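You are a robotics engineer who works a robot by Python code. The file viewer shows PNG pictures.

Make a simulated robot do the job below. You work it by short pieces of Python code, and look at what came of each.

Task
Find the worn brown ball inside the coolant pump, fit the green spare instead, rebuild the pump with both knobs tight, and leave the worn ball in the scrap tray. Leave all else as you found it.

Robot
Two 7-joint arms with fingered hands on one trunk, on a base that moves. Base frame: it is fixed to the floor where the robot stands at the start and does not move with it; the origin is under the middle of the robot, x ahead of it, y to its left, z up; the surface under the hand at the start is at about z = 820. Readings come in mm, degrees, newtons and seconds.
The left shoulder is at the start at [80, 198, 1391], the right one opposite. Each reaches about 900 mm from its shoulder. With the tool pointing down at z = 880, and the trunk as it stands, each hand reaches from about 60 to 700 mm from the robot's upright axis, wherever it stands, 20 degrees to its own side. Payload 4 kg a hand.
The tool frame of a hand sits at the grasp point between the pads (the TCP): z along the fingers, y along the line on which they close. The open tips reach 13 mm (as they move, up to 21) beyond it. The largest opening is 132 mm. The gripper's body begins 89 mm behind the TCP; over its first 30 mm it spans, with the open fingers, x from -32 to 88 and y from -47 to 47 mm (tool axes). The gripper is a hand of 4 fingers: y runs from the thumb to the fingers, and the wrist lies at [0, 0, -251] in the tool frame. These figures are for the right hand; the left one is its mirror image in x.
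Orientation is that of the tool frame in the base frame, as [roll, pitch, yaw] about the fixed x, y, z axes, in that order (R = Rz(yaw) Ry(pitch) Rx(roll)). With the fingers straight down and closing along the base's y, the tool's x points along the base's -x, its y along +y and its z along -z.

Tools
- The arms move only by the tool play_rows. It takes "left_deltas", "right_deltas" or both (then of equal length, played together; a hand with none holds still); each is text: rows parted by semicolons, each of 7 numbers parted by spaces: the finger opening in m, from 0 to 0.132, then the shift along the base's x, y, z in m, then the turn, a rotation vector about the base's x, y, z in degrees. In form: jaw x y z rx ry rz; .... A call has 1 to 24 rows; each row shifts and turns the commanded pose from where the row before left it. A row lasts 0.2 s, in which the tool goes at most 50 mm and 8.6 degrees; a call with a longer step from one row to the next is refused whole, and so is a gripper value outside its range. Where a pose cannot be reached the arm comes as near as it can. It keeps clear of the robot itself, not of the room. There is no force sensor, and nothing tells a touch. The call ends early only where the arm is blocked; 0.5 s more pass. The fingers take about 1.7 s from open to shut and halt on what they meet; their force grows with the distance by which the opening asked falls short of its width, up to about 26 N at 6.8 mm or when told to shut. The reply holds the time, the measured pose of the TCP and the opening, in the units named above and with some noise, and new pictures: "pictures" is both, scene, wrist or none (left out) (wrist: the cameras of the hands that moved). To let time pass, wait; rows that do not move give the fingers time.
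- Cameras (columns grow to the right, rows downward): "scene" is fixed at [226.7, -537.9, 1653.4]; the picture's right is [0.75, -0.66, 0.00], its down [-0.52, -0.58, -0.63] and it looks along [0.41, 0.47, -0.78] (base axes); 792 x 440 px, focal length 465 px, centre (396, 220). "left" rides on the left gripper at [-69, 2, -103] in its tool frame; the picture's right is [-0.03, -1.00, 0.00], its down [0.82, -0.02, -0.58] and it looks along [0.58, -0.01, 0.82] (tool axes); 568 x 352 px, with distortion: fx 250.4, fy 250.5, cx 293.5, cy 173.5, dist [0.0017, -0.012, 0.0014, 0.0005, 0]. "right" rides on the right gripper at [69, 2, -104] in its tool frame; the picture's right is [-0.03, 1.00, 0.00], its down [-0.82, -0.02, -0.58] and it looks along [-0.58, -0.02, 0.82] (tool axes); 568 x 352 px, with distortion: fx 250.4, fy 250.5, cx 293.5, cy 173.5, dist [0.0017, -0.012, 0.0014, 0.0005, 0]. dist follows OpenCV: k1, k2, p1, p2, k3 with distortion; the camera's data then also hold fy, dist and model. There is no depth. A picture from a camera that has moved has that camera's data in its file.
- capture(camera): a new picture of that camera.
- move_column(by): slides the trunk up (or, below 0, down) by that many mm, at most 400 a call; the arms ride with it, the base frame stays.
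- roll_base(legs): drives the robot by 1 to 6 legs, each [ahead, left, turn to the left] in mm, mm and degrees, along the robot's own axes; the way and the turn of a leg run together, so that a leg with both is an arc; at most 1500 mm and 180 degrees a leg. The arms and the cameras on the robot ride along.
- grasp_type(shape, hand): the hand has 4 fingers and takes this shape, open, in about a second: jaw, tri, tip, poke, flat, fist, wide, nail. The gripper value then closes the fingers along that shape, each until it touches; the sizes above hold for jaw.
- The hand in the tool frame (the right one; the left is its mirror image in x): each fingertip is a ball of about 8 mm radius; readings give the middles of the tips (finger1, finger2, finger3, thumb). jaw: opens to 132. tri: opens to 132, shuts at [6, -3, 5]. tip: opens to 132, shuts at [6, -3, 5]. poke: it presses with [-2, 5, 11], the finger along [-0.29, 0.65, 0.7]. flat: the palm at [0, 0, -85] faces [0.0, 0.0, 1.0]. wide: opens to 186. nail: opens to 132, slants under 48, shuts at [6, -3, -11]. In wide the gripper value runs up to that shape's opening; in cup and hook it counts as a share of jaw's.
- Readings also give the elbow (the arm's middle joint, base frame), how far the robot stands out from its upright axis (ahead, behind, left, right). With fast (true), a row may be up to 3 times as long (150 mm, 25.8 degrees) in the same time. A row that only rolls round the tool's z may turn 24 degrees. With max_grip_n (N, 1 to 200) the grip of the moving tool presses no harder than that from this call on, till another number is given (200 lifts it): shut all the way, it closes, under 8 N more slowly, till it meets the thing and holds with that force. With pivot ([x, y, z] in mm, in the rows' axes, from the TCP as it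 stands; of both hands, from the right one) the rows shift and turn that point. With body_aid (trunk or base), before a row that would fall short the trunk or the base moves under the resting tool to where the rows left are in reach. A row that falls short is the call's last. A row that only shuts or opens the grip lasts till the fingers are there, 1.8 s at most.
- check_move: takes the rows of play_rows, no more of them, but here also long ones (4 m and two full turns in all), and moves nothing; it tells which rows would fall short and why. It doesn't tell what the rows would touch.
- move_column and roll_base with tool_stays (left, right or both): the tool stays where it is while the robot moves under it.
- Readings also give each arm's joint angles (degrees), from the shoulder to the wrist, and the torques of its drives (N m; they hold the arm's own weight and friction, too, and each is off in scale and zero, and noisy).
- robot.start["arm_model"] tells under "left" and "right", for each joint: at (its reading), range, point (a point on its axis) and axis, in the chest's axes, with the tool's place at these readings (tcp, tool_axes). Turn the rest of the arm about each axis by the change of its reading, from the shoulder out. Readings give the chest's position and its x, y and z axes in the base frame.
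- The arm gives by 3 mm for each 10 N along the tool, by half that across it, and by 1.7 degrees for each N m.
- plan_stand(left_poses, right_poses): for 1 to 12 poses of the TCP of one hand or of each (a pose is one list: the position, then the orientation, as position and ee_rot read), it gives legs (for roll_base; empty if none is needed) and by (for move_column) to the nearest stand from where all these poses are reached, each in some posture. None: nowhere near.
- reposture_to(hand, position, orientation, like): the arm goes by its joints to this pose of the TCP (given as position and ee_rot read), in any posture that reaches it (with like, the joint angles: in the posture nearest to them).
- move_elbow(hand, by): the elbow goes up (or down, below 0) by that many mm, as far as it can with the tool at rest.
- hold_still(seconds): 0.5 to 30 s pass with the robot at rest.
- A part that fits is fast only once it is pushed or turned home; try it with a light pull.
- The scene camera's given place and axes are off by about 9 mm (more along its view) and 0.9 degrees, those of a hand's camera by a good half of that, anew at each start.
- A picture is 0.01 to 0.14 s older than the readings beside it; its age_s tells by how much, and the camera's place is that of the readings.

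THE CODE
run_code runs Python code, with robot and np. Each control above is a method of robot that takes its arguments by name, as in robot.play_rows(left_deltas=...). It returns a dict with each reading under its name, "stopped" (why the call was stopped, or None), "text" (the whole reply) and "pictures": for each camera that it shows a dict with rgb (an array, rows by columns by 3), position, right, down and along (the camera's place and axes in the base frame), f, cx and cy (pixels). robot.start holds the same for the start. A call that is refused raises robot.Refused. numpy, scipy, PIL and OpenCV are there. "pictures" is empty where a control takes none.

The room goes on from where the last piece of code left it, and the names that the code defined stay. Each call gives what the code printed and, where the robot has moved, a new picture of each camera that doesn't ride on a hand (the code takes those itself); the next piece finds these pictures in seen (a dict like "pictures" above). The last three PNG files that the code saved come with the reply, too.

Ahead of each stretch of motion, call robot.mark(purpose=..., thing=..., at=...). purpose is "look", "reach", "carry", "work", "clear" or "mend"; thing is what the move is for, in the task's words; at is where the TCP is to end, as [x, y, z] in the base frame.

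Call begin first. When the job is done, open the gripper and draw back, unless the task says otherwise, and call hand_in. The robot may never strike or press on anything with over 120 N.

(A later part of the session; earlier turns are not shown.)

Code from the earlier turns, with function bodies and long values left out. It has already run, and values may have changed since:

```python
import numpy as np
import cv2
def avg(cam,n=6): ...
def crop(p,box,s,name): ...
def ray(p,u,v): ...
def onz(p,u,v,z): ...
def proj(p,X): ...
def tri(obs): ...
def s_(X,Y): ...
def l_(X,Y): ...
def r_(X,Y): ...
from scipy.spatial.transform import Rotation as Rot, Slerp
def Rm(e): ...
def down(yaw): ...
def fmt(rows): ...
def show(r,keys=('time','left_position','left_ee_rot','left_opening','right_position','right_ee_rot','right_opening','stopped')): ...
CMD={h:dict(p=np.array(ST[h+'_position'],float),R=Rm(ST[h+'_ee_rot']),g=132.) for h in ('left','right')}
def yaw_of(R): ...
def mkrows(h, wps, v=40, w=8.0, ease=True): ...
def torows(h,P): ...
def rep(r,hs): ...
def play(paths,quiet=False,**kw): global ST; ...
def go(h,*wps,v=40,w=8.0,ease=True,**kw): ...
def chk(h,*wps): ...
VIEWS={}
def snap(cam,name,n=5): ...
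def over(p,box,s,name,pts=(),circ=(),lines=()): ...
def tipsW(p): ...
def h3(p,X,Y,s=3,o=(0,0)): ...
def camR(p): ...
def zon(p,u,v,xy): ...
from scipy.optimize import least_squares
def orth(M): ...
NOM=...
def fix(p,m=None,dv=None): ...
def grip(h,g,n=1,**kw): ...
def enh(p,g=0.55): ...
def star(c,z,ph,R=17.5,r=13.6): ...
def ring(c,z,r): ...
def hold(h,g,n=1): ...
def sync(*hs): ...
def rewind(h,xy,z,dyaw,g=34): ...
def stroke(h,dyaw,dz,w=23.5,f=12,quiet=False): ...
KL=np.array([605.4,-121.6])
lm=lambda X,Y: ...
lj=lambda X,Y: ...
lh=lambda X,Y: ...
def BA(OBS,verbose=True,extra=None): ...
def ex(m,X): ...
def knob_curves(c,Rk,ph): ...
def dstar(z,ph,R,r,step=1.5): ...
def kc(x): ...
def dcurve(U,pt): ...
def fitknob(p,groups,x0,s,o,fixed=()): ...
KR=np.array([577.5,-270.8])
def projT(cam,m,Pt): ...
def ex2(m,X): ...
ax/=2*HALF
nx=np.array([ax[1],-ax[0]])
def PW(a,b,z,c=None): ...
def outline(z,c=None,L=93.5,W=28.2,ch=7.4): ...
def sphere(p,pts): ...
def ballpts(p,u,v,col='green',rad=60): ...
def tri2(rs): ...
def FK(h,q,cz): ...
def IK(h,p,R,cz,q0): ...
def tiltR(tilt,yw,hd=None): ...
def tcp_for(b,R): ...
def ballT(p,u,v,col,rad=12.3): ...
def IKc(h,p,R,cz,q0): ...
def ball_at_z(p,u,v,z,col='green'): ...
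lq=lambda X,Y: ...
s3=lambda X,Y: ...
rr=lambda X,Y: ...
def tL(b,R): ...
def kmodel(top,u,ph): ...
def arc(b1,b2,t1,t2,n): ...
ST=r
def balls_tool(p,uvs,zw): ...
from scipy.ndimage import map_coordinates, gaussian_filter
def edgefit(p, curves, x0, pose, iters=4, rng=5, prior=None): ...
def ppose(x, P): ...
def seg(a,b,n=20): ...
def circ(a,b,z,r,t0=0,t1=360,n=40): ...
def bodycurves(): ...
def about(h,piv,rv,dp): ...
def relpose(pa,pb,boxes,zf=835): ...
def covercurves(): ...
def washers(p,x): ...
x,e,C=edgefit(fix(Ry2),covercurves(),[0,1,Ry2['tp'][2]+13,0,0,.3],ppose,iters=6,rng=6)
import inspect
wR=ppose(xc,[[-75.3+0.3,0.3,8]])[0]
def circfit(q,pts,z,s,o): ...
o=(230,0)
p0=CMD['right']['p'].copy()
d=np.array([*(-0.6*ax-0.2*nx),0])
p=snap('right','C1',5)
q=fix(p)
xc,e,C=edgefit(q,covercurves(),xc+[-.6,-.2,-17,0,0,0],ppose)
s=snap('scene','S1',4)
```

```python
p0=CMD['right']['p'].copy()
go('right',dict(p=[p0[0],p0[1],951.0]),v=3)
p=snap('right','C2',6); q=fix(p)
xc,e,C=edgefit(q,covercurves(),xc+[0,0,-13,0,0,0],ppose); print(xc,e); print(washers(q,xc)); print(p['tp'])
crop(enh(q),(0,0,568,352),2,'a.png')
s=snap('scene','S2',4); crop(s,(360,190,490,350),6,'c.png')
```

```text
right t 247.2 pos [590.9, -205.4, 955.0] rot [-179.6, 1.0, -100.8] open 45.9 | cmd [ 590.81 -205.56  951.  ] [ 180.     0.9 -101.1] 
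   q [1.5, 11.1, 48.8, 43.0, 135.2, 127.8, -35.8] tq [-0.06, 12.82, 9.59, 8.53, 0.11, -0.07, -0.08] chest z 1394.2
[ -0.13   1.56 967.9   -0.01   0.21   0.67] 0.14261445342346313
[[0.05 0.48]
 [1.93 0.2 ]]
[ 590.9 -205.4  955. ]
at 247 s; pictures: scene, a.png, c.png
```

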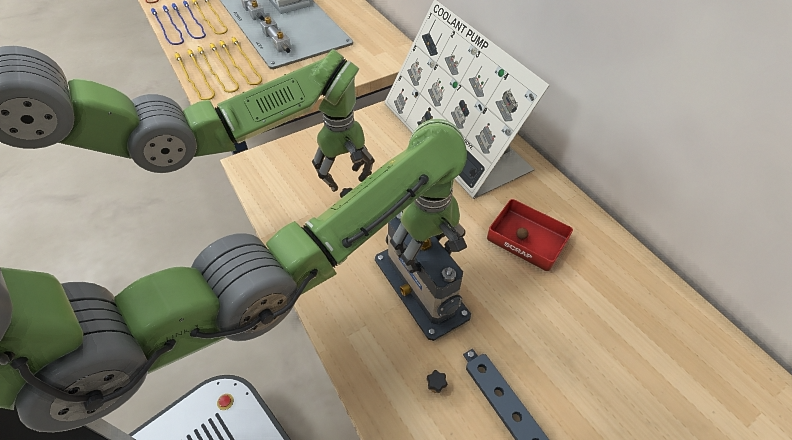

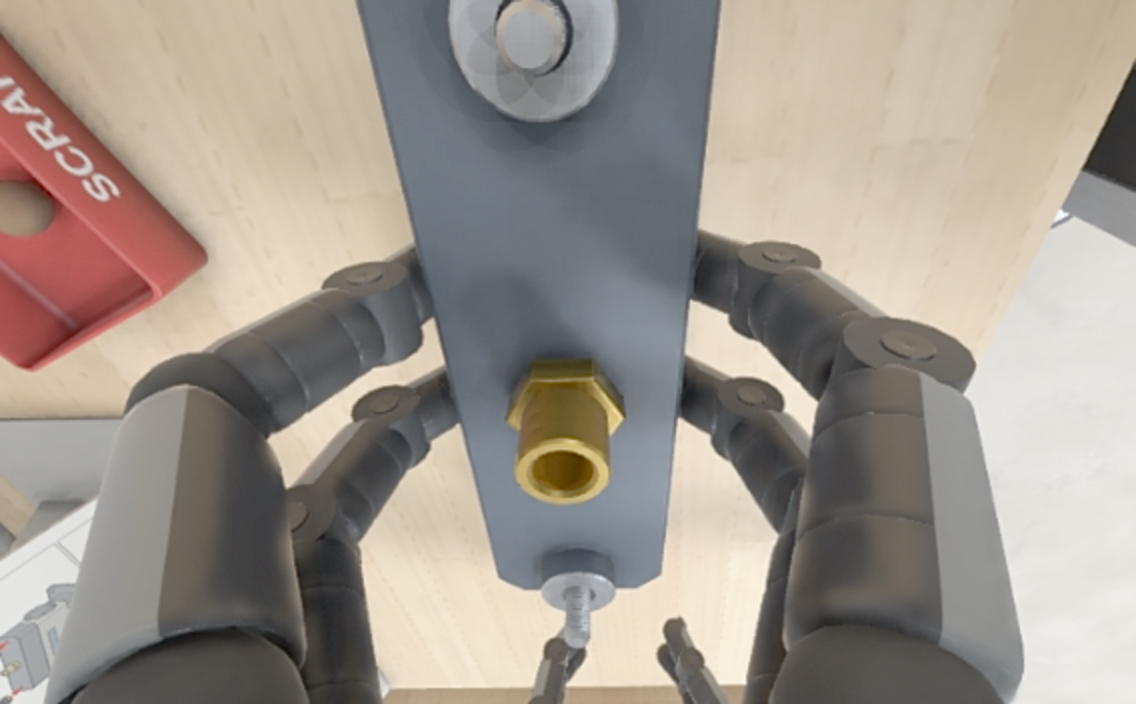

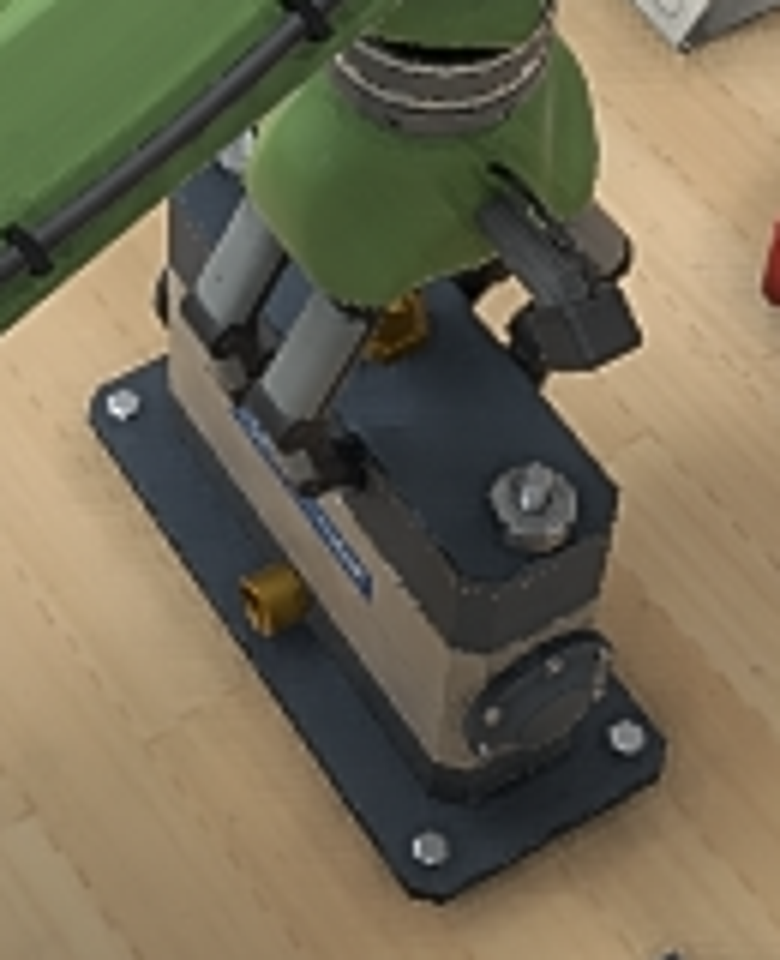

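```python
chk('right',dict(p=[590.8,-205.6,1025],g=80),dict(p=[500,-330,1010],R=down(-40)),dict(p=[473,-361.5,900],R=down(-4.6)),dict(p=[473,-361.5,849]),dict(p=[490,-350,1020]),dict(p=[577.5,-270.8,1030],R=down(10)))
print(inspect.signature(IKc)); print(list(VIEWS.keys()))
print(robot.start['arm_model']['right'])
crop(VIEWS['S1'],(380,0,560,200),6,'a.png')
```

```text
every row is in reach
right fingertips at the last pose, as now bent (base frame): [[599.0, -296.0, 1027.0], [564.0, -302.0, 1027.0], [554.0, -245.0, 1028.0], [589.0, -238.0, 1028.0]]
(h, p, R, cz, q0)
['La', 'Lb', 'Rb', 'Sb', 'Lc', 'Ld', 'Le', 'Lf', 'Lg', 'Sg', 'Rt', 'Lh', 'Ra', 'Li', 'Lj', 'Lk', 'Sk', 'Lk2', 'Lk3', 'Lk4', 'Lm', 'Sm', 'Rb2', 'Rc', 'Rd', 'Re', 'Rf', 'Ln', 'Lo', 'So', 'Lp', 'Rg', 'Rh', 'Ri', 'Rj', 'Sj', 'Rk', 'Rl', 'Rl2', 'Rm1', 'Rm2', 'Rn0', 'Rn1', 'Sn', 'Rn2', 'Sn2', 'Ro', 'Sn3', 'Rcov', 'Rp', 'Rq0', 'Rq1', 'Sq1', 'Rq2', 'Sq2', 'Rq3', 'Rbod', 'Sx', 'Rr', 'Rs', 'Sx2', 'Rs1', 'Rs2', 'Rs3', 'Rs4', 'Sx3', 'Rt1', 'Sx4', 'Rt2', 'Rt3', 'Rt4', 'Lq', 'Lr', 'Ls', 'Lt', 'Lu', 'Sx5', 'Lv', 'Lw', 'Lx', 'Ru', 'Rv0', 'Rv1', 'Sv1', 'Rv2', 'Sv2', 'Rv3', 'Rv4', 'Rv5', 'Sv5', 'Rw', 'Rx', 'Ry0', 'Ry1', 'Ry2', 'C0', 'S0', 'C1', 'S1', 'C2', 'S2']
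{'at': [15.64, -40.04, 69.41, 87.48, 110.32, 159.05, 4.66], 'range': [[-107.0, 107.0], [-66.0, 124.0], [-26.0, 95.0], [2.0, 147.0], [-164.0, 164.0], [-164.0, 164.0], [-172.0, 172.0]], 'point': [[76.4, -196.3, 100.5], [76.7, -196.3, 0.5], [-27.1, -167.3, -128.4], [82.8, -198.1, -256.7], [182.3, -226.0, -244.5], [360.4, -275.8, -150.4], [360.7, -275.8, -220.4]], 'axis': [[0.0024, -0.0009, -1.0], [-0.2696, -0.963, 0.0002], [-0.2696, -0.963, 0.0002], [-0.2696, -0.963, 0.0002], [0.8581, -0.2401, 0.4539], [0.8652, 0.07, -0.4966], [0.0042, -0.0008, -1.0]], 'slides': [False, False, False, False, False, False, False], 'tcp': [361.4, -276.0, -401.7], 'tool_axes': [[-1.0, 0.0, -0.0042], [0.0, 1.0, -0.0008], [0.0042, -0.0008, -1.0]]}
at 247 s; pictures: scene, a.png
```

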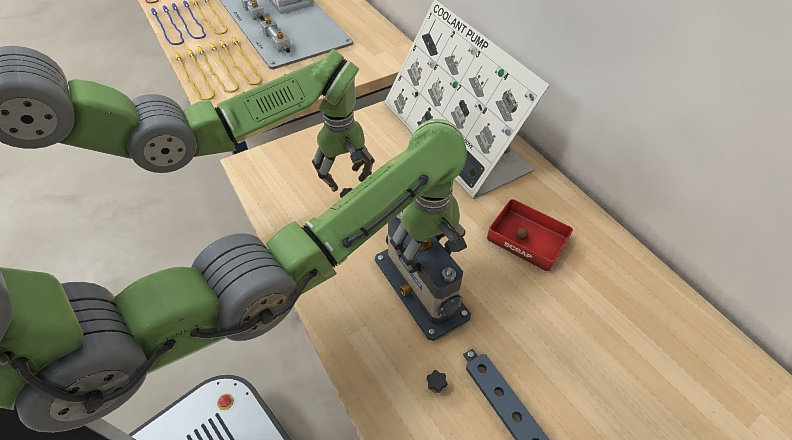

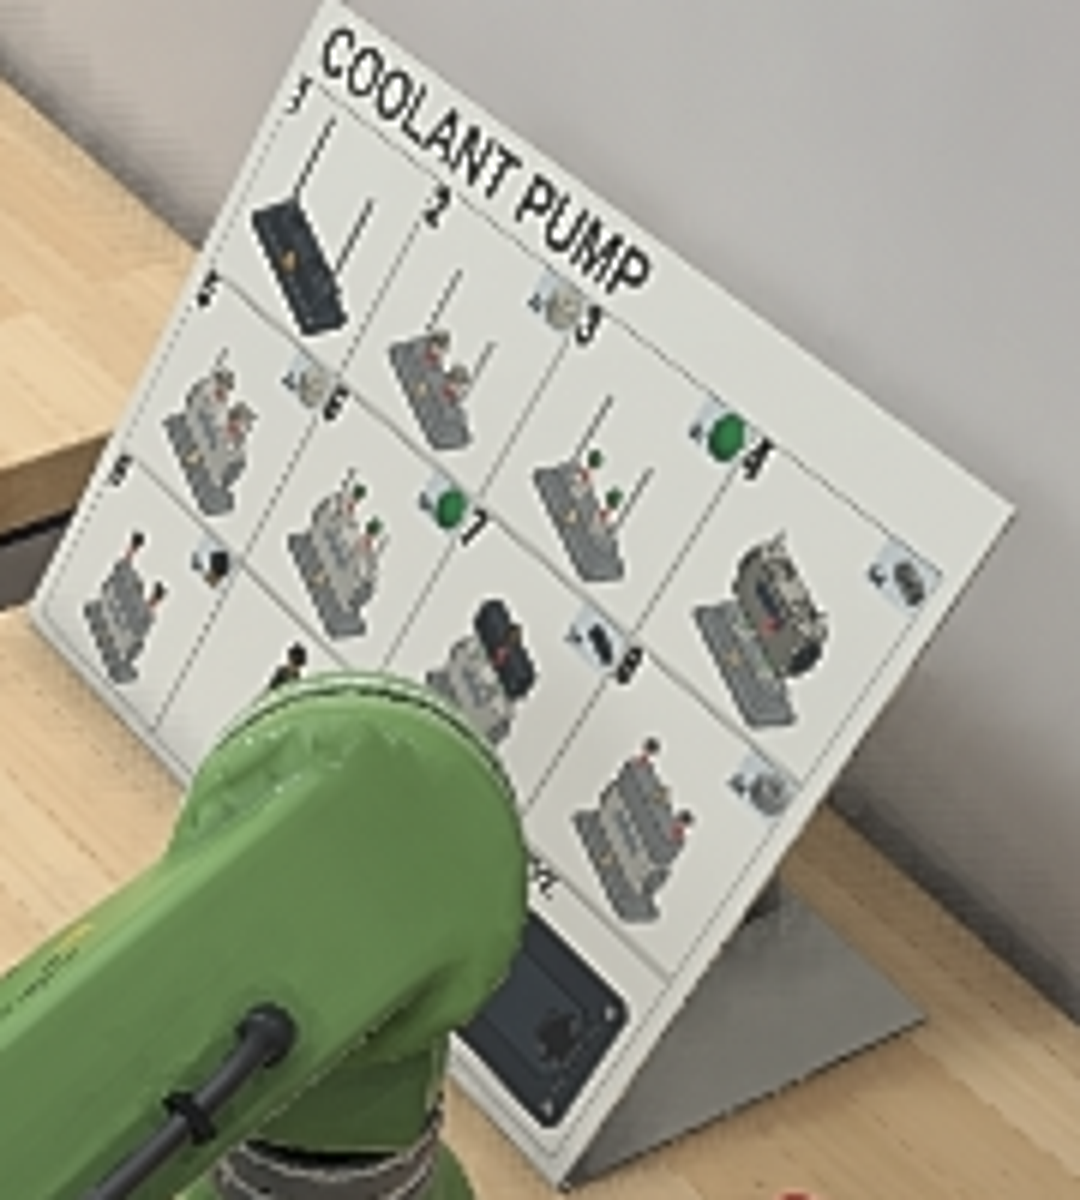

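```python
robot.mark(purpose="clear",thing="pump cover",at=[590.8,-205.6,1020])
c=CMD['right']['p'].copy()
P=[(c+[0,0,2.5],CMD['right']['R'],80)]
play({'right':P},quiet=True)
go('right',dict(p=[c[0],c[1],1018],g=80),v=30,quiet=True)
p=snap('right','C3',4)
robot.mark(purpose="reach",thing="right knob",at=[473,-361.5,849])
go('right',dict(p=[570,-240,1030],R=down(-85),g=70),dict(p=[490,-345,1000],R=down(-40),g=50),dict(p=[473,-361.5,895],R=down(-4.6),g=48),v=35)
q=fix(p); crop(enh(q),(0,0,568,352),2,'a.png')
p2=snap('right','K0',6); q2=fix(p2); xk=np.array([473,-361.5,852.6,0,0,-4.6])
over(enh(q2),(200,60,380,240),6,'b.png',lines=kc(xk))
```

```text
right t 252.6 pos [468.9, -361.0, 896.4] rot [-179.9, 0.1, -4.4] open 48.8 | cmd [ 473.  -361.5  895. ] [180.    0.   -4.6] 
   q [23.2, -17.1, 73.9, 35.8, 142.9, 113.3, -145.7] tq [-0.56, 7.93, 9.79, 8.25, -0.02, -0.13, 0.0] chest z 1393.6
at 253 s; pictures: scene, a.png, b.png
```

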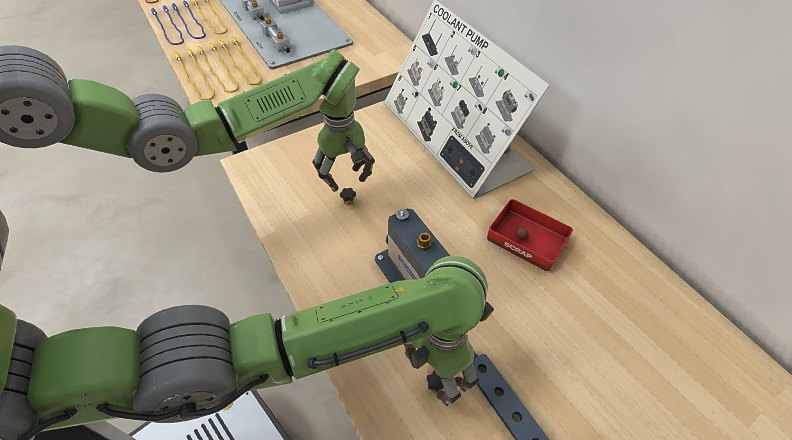

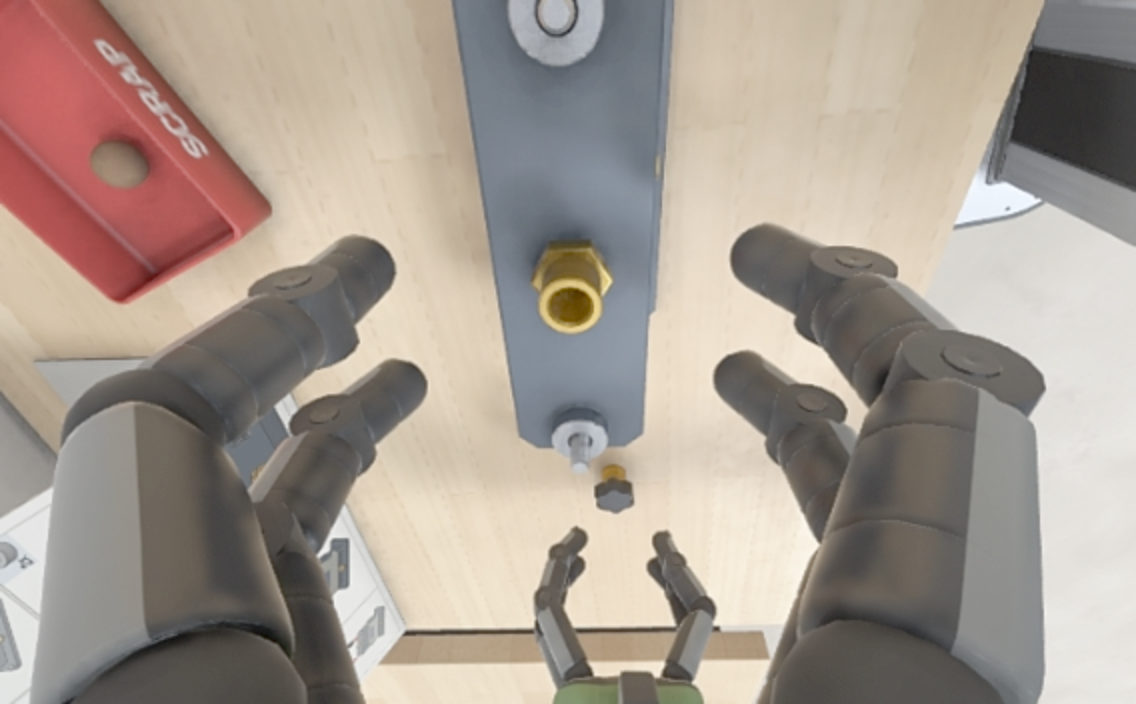

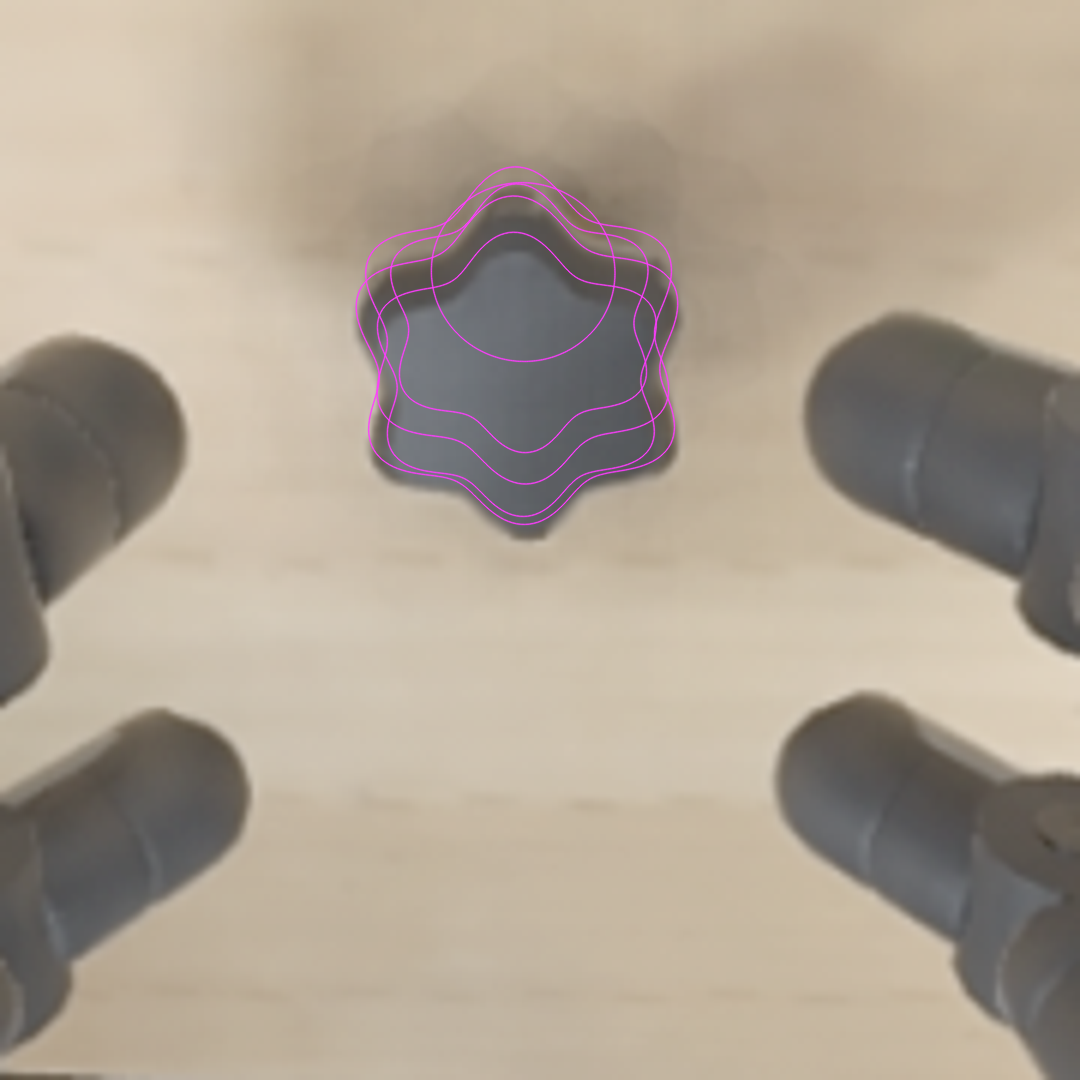

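```python
def campose(p):
    c=p['cam']; M=orth(camR(p)); tR=Rot.from_matrix(M@NOM[c][1].T); return np.array(p['position'])-tR.apply(NOM[c][0]), tR
for n in ['C0','C1','C2','C3','K0']:
    a,b=campose(VIEWS[n]); print(n,VIEWS[n]['tp'],a,VIEWS[n]['tR'].as_euler('xyz',degrees=True),b.as_euler('xyz',degrees=True))
def kpose(x,P):
    return x[:3]+Rot.from_rotvec([x[3],x[4],0],degrees=True).apply(Rot.from_rotvec([0,0,x[5]],degrees=True).apply(np.array(P,float)))
def silh(q,x):
    # silhouette points of the star, in the knob's frame
    cs=kc(np.zeros(6))[:4]; U=[proj(q,kpose(x,c)) for c in cs]
    from matplotlib.path import Path
    return cs,U
crop(enh(q2),(240,80,330,170),12,'a.png')
print(ST['right_fingertips'], q2['tips'])
```

```text
C0 [ 591.6 -204.9  985.1] [ 591.72 -206.29  983.62] [-179.6    0.8 -100.9] [-179.6     0.82 -100.79]
C1 [ 590.5 -206.2  966.9] [ 590.9  -205.49  966.51] [-179.7    0.9 -100.8] [-179.67    0.82 -100.87]
C2 [ 590.9 -205.4  955. ] [ 591.94 -205.18  954.65] [-179.6    1.  -100.8] [-179.53    0.85 -100.86]
C3 [ 590.4 -204.6 1020.5] [ 591.63 -205.05 1020.69] [-179.5    1.1 -100.8] [-179.54    0.96 -100.75]
K0 [ 468.9 -361.   896.4] [ 471.47 -359.3   895.77] [-179.9    0.1   -4.4] [-179.92    0.05   -4.43]
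[[17.8, 31.6, 5.4], [-18.3, 31.6, 5.7], [-17.9, -31.7, 4.4], [17.8, -31.6, 5.7]] [[ 17.8  31.6   5.4]
 [-18.3  31.6   5.7]
 [-17.9 -31.7   4.4]
 [ 17.8 -31.6   5.7]]
at 253 s; pictures: a.png
```

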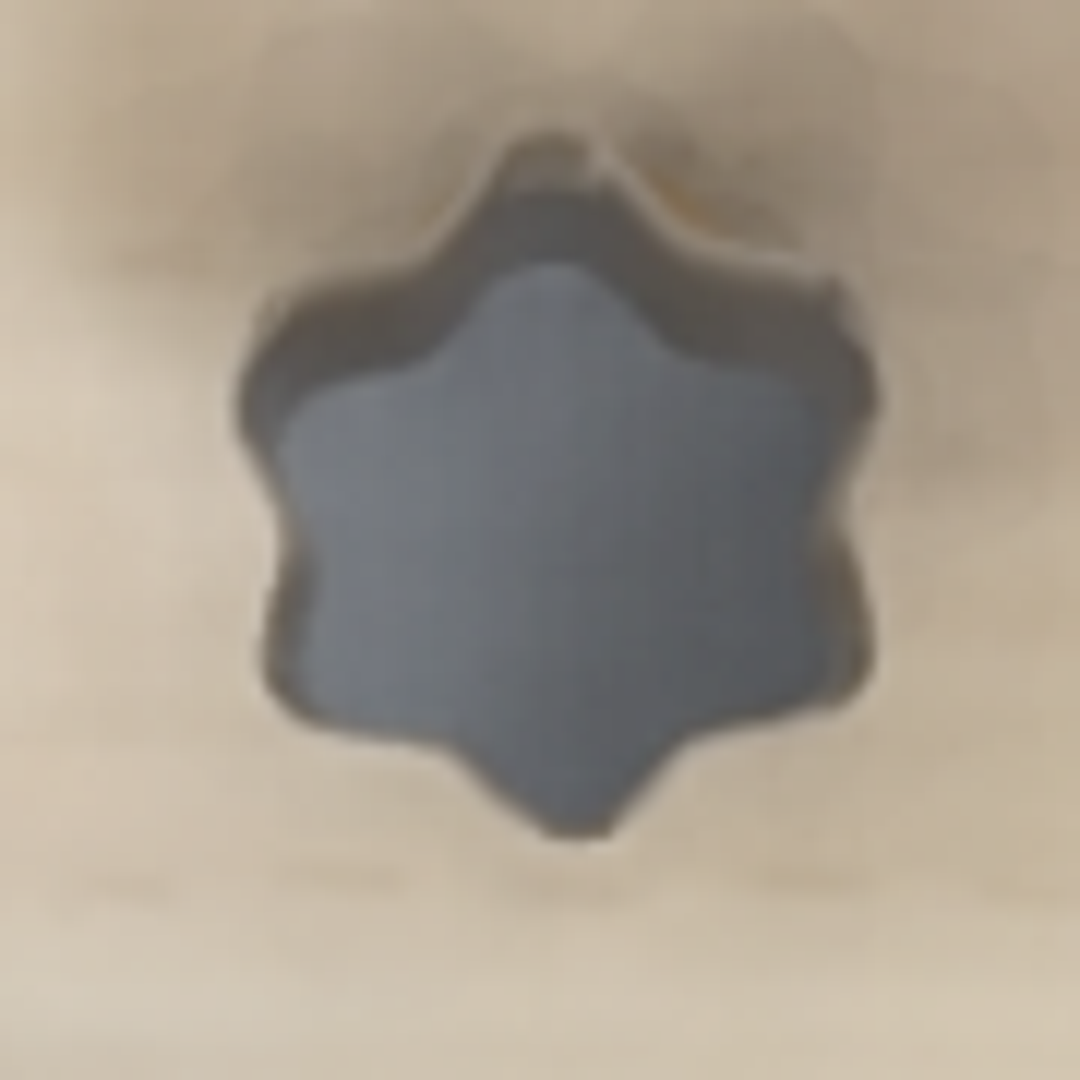

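```python
def snap2(cam,name,n=8):
    p=snap(cam,name,n); p['tp'],p['tR']=campose(p); return p
p2['tp'],p2['tR']=campose(p2)
top=[(555,260),(480,310),(430,368),(340,385),(278,455),(310,570),(298,670),(630,310),(690,362),(790,380),(835,440),(815,540),(835,640)]
wide=[(238,400),(255,340),(278,530),(262,660),(320,725),(450,750),(570,840),(690,745),(830,712),(876,650),(838,510),(882,390),(550,188)]
xk,e=fitknob(p2,[((0,),top),((1,),wide)],[471,-359.5,852.6,0,0,-4.6],12,(240,80),fixed=(2,3,4)); print(xk,e, 'rel',xk[:3]-p2['tp'])
over(enh(fix(p2)),(240,80,330,170),12,'a.png',lines=kc(xk)[:2])
xk2,e=fitknob(p2,[((0,),top),((1,),wide)],xk,12,(240,80),fixed=(3,4)); print(xk2,e, 'rel',xk2[:3]-p2['tp'])
# rods in the present frame
for n in ['C2','C3']:
    VIEWS[n]['tp'],VIEWS[n]['tR']=campose(VIEWS[n])
crop(enh(VIEWS['C2']),(230,0,320,70),12,'b.png'); crop(enh(VIEWS['C3']),(265,195,315,245),18,'c.png')
```

```text
[ 473.91 -359.87  852.6    -0.     -0.     -4.84] 0.45508075411278104 rel [  2.43  -0.57 -43.17]
[ 473.9  -359.87  852.58   -0.     -0.01   -4.84] 0.4628876487517957 rel [  2.42  -0.57 -43.19]
at 253 s; pictures: a.png, b.png, c.png
```

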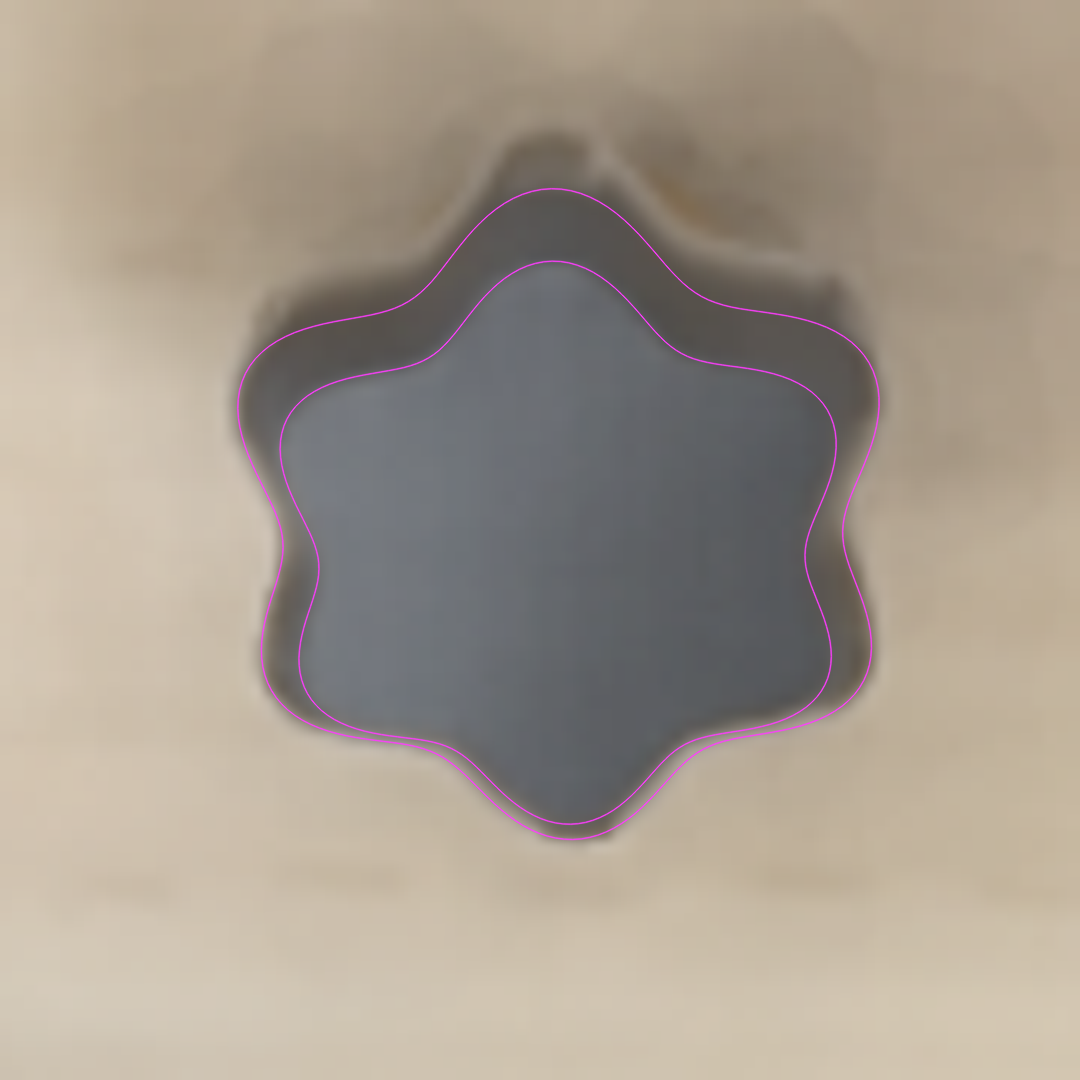

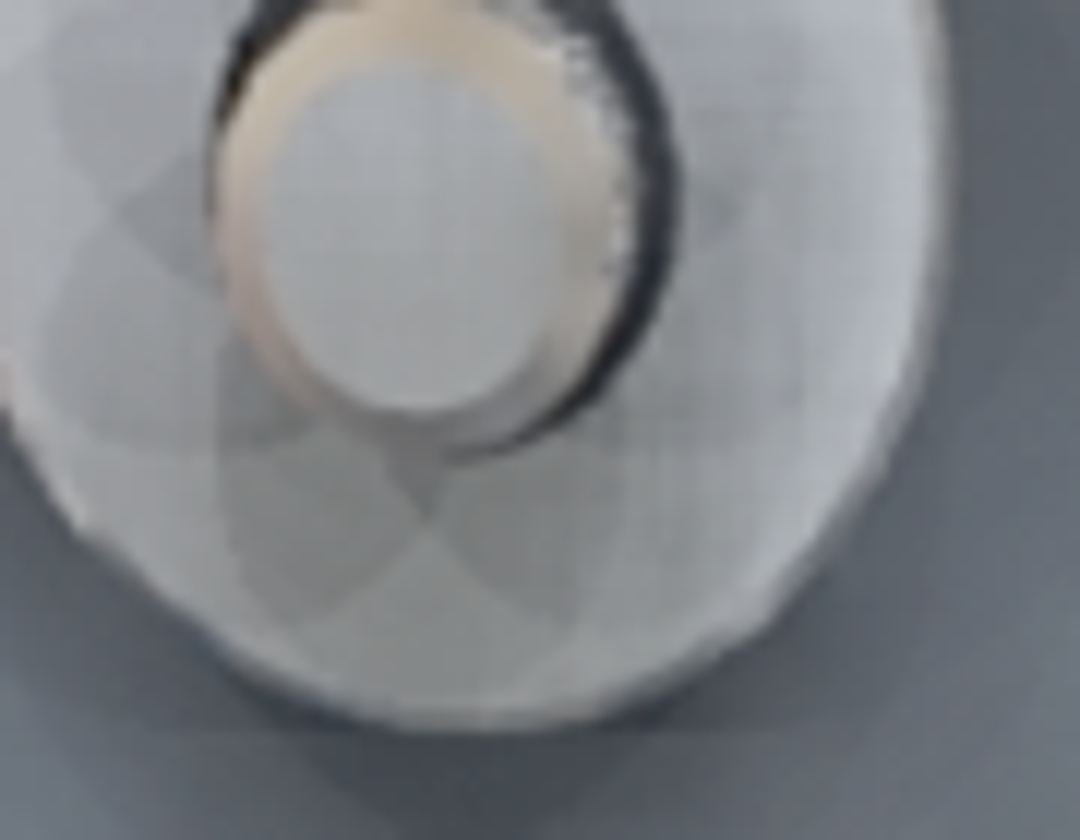

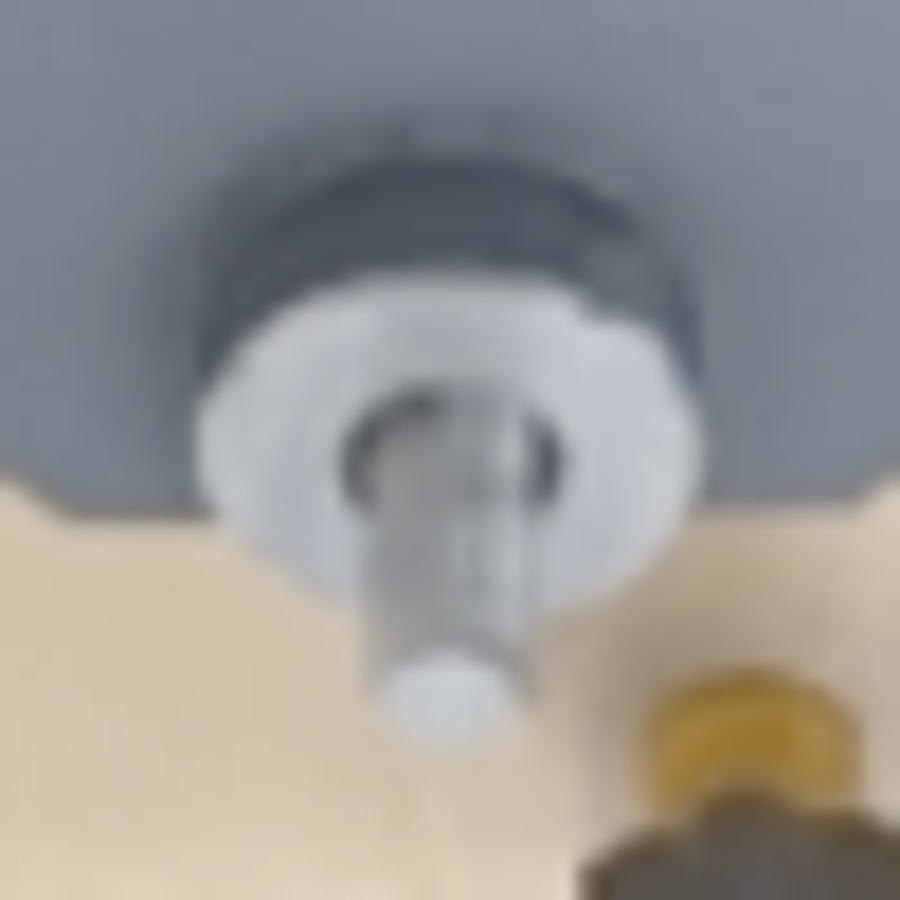

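```python
qq=fix(VIEWS['C2']); print('rodR',circfit(qq,[(260,200),(300,95),(400,60),(510,100),(565,230),(520,365),(420,410),(300,350)],991.3,12,(230,0)))
qq=fix(VIEWS['C3']); print('rodL',onz(*h3(qq,450,703,18,(265,195)),991.3),onz(*h3(qq,450,452,18,(265,195)),975.7))
c=CMD['right']['p'].copy()
go('right',dict(p=c+[2.4,-0.6,-25],g=42),dict(p=c+[2.4,-0.6,-46.6],g=38,v=12),v=20)
p=snap2('right','K1',6); 
over(enh(fix(p)),(200,90,380,270),6,'a.png',lines=kc(xk)[:2]); print(p['tp'],xk[:3]-p['tp'])
```

```text
rodR (array([ 580.37, -270.68,    2.97]), np.float64(0.09010284127418489))
rodL [ 607.89 -121.35  991.3 ] [ 608.16 -120.88  975.7 ]
right t 253.9 pos [473.5, -362.9, 852.0] rot [-179.9, 0.2, -4.5] open 38.5 | cmd [ 475.4 -362.1  848.4] [180.    0.   -4.6] 
   q [23.1, -12.8, 65.3, 34.6, 146.8, 105.4, -141.6] tq [-0.21, 8.01, 9.34, 8.3, -0.08, -0.12, -0.02] chest z 1393.6
[ 473.7  -361.26  852.23] [0.21 1.39 0.37]
at 254 s; pictures: scene, a.png
```

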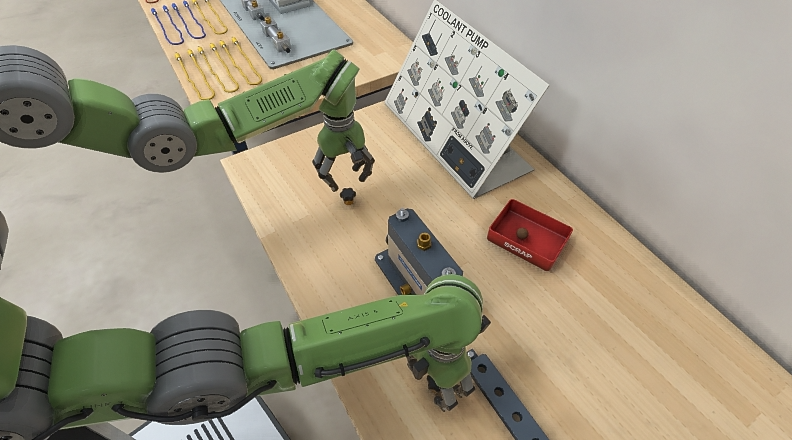

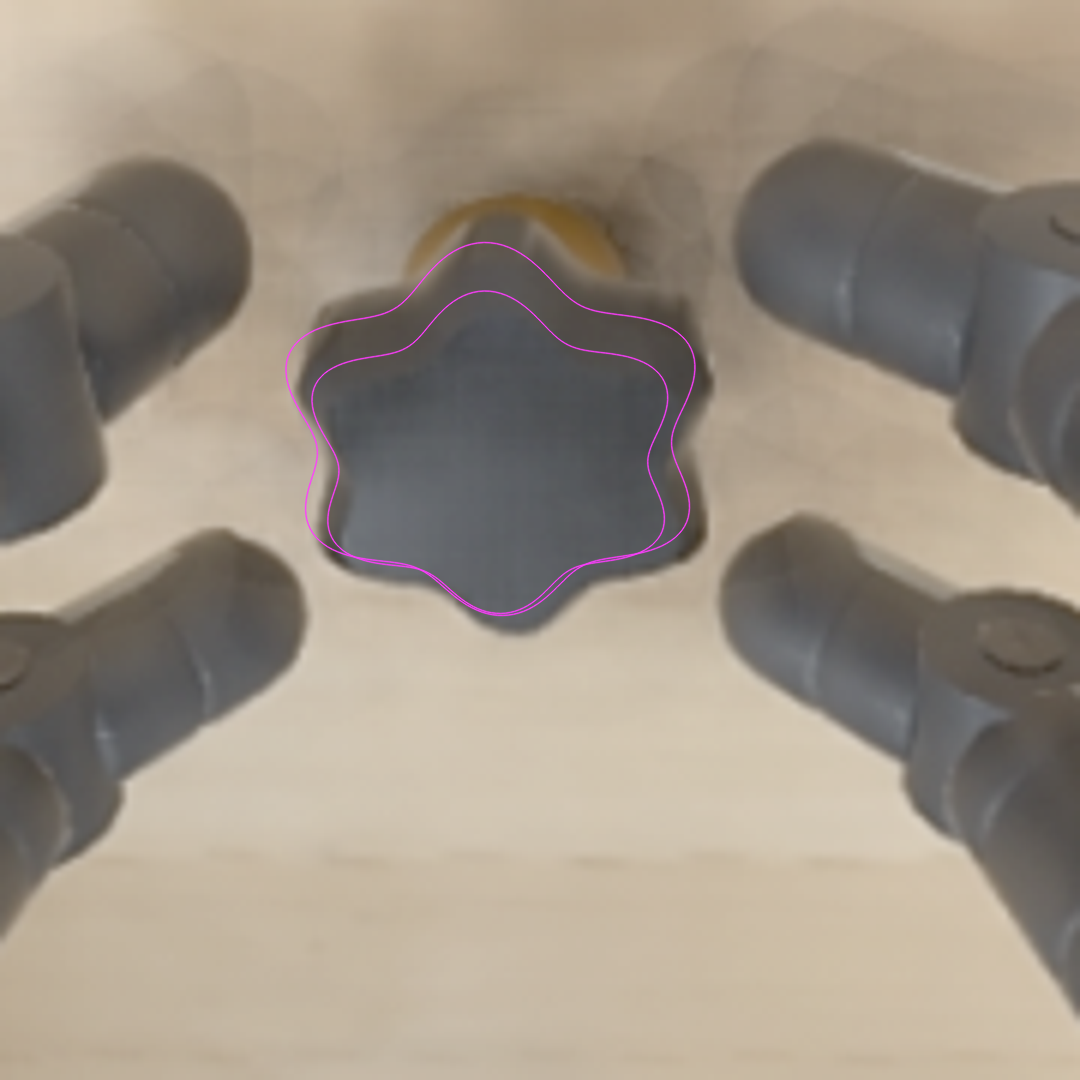

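```python
def autoknob(p,x0,fixed=(3,4),iters=4,rng=4,mask=None,hub=False):
    # fit the star's silhouette (+ optional hub rim) to image edges
    q=fix(p); x=np.array(x0,float); im=gaussian_filter(enh(p)['rgb'].astype(float),(0.6,0.6,0))
    cs=kc(np.zeros(6))
    for it in range(iters):
        U=[proj(q,kpose(x,c)).astype(np.float32) for c in cs]
        T=[]
        for i,c in enumerate(cs):
            if i==4 and not hub: continue
            tg=np.gradient(U[i],axis=0); n=np.stack([-tg[:,1],tg[:,0]],1); n/=np.linalg.norm(n,axis=1)[:,None]+1e-9
            for j in range(0,len(c)):
                if any(cv2.pointPolygonTest(U[k].reshape(-1,1,2),tuple(map(float,U[i][j])),True)>-0.0 for k in range(4) if k!=i): continue
                if mask is not None and not mask(U[i][j],i): continue
                s=np.arange(-rng,rng+.01,.25); Pp=U[i][j]+s[:,None]*n[j]
                V=np.stack([map_coordinates(im[...,k],[Pp[:,1],Pp[:,0]],order=1,mode='nearest') for k in range(3)],-1)
                g=np.linalg.norm(np.gradient(V,axis=0),axis=1); m=g.argmax()
                if g[m]<2.5 or m in (0,len(s)-1): continue
                w=np.clip(g-.7*g[m],0,None)*(np.abs(s-s[m])<1.3); T.append((c[j],U[i][j]+(w*s).sum()/w.sum()*n[j],n[j]))
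        Pm=np.array([t[0] for t in T]); Uo=np.array([t[1] for t in T]); N=np.array([t[2] for t in T])
        f=lambda y:np.concatenate([((proj(q,kpose(y,Pm))-Uo)*N).sum(1),[(y[i]-x0[i])*30 for i in fixed]])
        s_=least_squares(f,x,loss='cauchy',f_scale=.5); x=s_.x; rng=max(rng*.7,2)
    return x,np.median(np.abs(s_.fun)),len(T)
print(autoknob(p2,xk))
xk1,e,n=autoknob(p,xk+[0,-1,2,0,0,0],hub=True); print(xk1,e,n,xk1[:3]-p['tp'])
over(enh(fix(p)),(240,110,330,210),10,'a.png',lines=kc(xk1))
```

```text
(array([ 470.67, -359.17,  846.55,   -0.  ,   -0.01,   -4.22]), np.float64(0.41831799956702376), 240)
[ 473.42 -361.1   854.97    0.     -0.01   -4.22] 0.18195027337241773 322 [-0.28  0.16  2.74]
at 254 s; pictures: a.png
```

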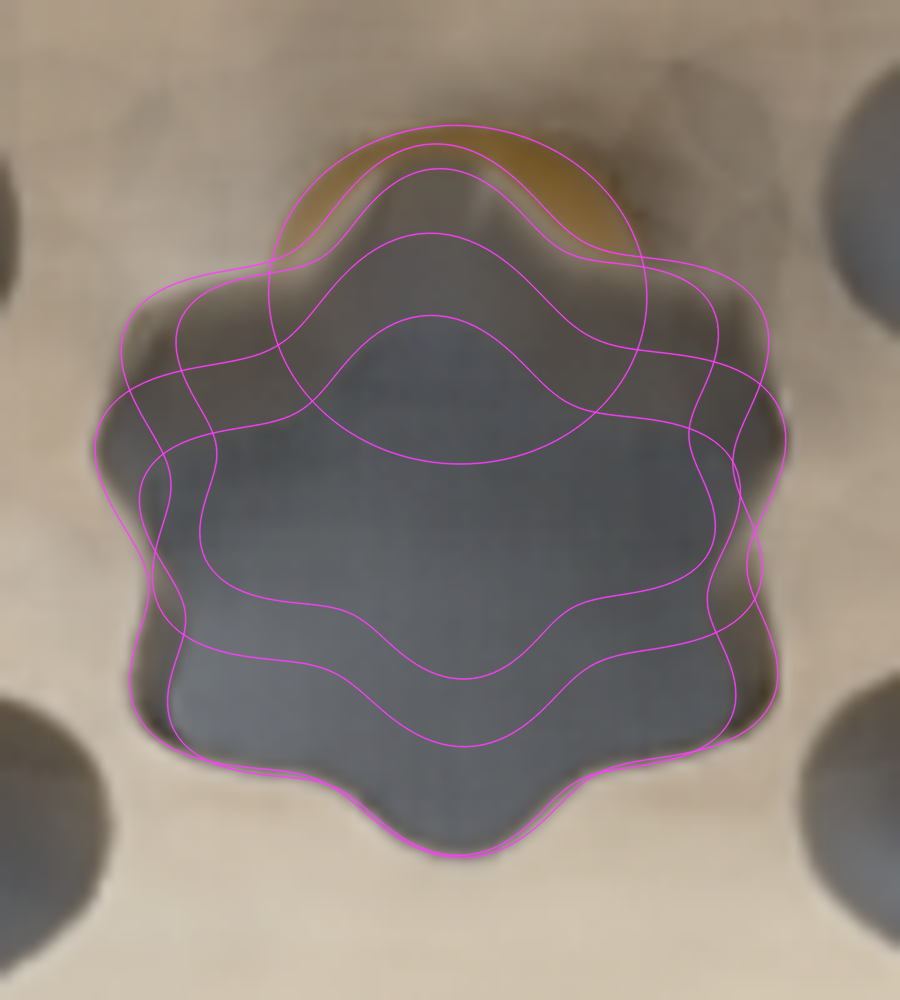

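```python
grip('right',0,n=2,max_grip_n=12)
robot.mark(purpose="carry",thing="right knob",at=[579.2,-271,1011])
c=CMD['right']['p'].copy()
go('right',dict(p=c+[0,0,25],v=20),dict(p=[495,-345,1005],R=down(2)),dict(p=[545,-300,1042],R=down(8)),dict(p=[579.2,-271,1036],R=down(10),v=25),v=40)
p=snap2('right','K2',3)
crop(enh(p),(0,0,568,352),2,'a.png'); crop(enh(p),(230,70,340,210),8,'b.png')
```

```text
right t 255.4 pos [473.3, -362.9, 851.8] rot [-179.9, 0.1, -4.5] open 15.3 | cmd [ 475.4 -362.1  848.4] [180.    0.   -4.6] 
   q [23.1, -12.9, 65.3, 34.6, 146.8, 105.3, -141.6] tq [0.21, 8.64, 9.42, 8.61, -0.05, -0.11, -0.06] chest z 1393.6
right t 257.8 pos [577.5, -268.2, 1037.8] rot [-179.5, 0.5, 10.2] open 14.9 | cmd [ 579.2 -271.  1036. ] [180.   0.  10.] 
   q [8.5, 8.0, 76.5, 20.4, 131.1, 133.5, -157.5] tq [0.58, 11.74, 10.13, 8.56, 0.01, -0.13, 0.04] chest z 1393.4
at 258 s; pictures: scene, a.png, b.png
```

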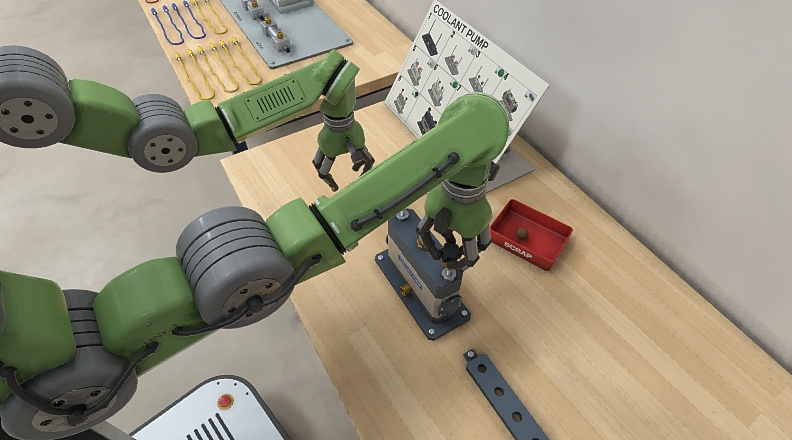

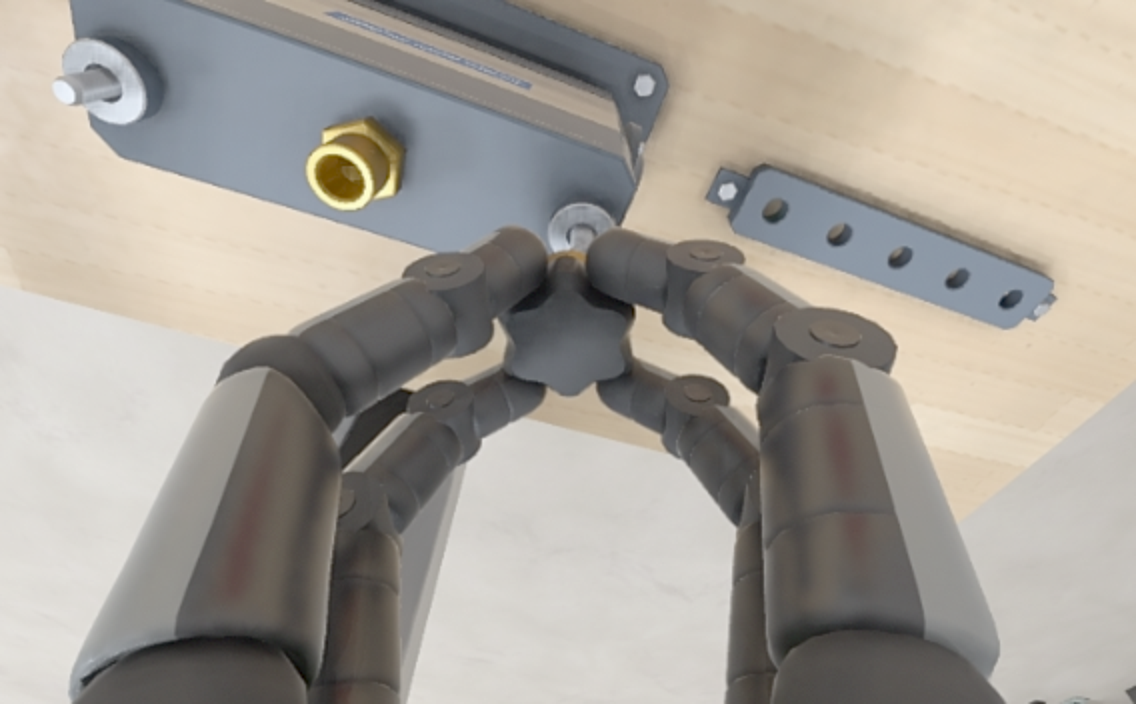

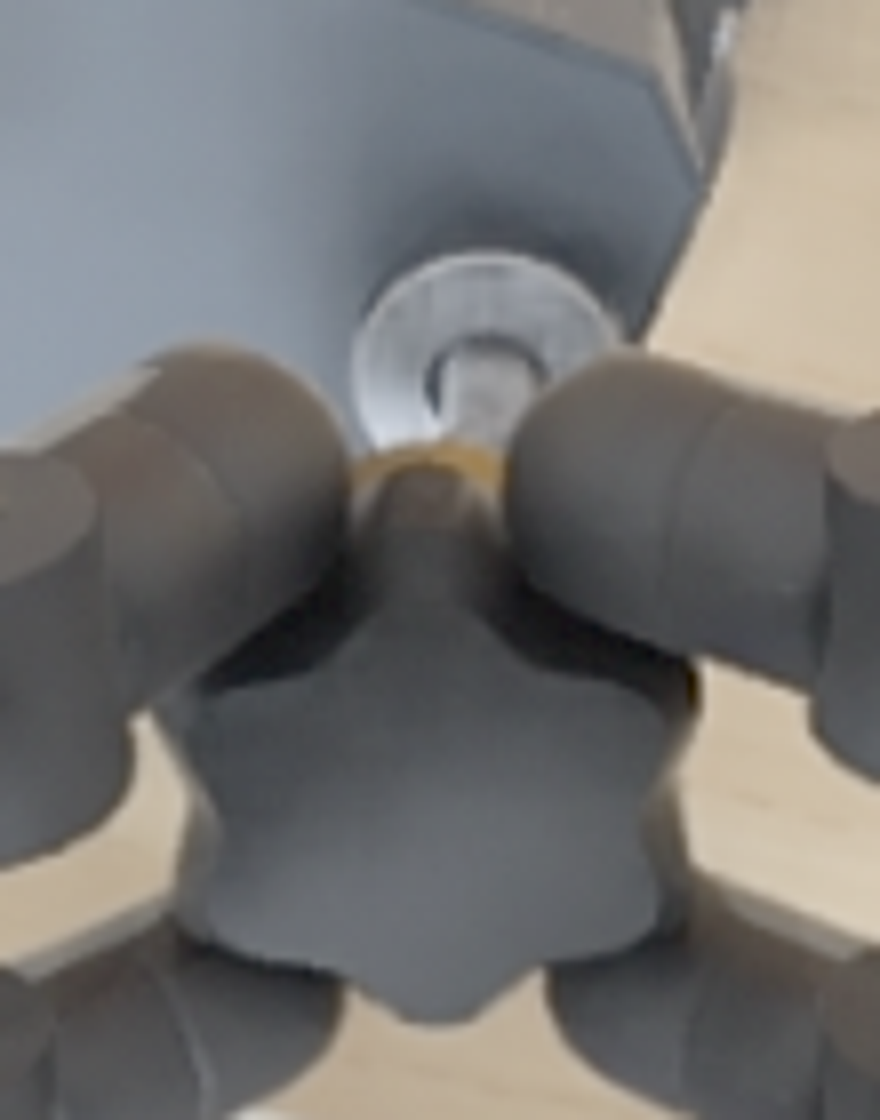

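```python
q=fix(p); o=(230,70)
top=[(385,600),(330,665),(260,688),(200,700),(222,835),(208,925),(480,610),(540,668),(620,690),(665,730),(645,820),(657,910)]
wide=[(160,715),(195,795),(173,900),(240,955),(345,985),(435,1022),(530,968),(620,955),(695,890),(672,780),(700,690)]
hubp=[(360,460),(400,443),(440,439),(480,447),(505,462)]
x0=np.array([*(p['tp']+[0,0,2.7]),0,0,10])
xk2,e=fitknob(p,[((0,),top),((1,),wide),((4,),hubp)],x0,8,o); print(xk2,e,xk2[:3]-p['tp'])
hb=kpose(xk2,[[0,0,-32.4]])[0]; print('hub bottom',hb)
xk3,e=fitknob(p,[((0,),top),((1,),wide),((4,),hubp)],x0,8,o,fixed=(3,4)); print(xk3,e,xk3[:3]-p['tp'])
wo=[(352,380),(372,310),(420,265),(490,250),(560,270),(615,330),(368,440)]
for z in (973.5,975.5,977.5):
    print(z,circfit(q,wo,z,8,o),circfit(q,[(423,390),(440,350),(485,332),(530,347),(550,375),(432,420)],z,8,o), onz(*h3(q,64,91,2),z+15.8), onz(*h3(q,341,176,2),z+16.2))
over(enh(q),(230,70,340,210),8,'b.png',lines=kc(xk2))
```

```text
[ 577.18 -267.51 1039.84    1.27    1.07    7.86] 0.5208110305896145 [-1.41  0.25  3.63]
hub bottom [ 576.57 -266.79 1007.45]
[ 577.04 -267.44 1039.86    0.      0.02    8.19] 0.6047141847506186 [-1.55  0.32  3.66]
973.5 (array([ 578.68, -270.21,   12.14]), np.float64(0.09934191816227056)) (array([ 577.82, -270.29,    5.72]), np.float64(0.06342865303442391)) [ 606.28 -120.54  989.3 ] [ 593.25 -195.2   989.7 ]
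975.5 (array([ 579.52, -270.1 ,   12.  ]), np.float64(0.0981578215097123)) (array([ 578.67, -270.19,    5.65]), np.float64(0.06267262158071141)) [ 606.84 -122.4   991.3 ] [ 593.99 -196.07  991.7 ]
977.5 (array([ 580.36, -270.  ,   11.85]), np.float64(0.09697372483051225)) (array([ 579.52, -270.08,    5.58]), np.float64(0.06191659013554052)) [ 607.41 -124.25  993.3 ] [ 594.72 -196.94  993.7 ]
at 258 s; pictures: b.png
```

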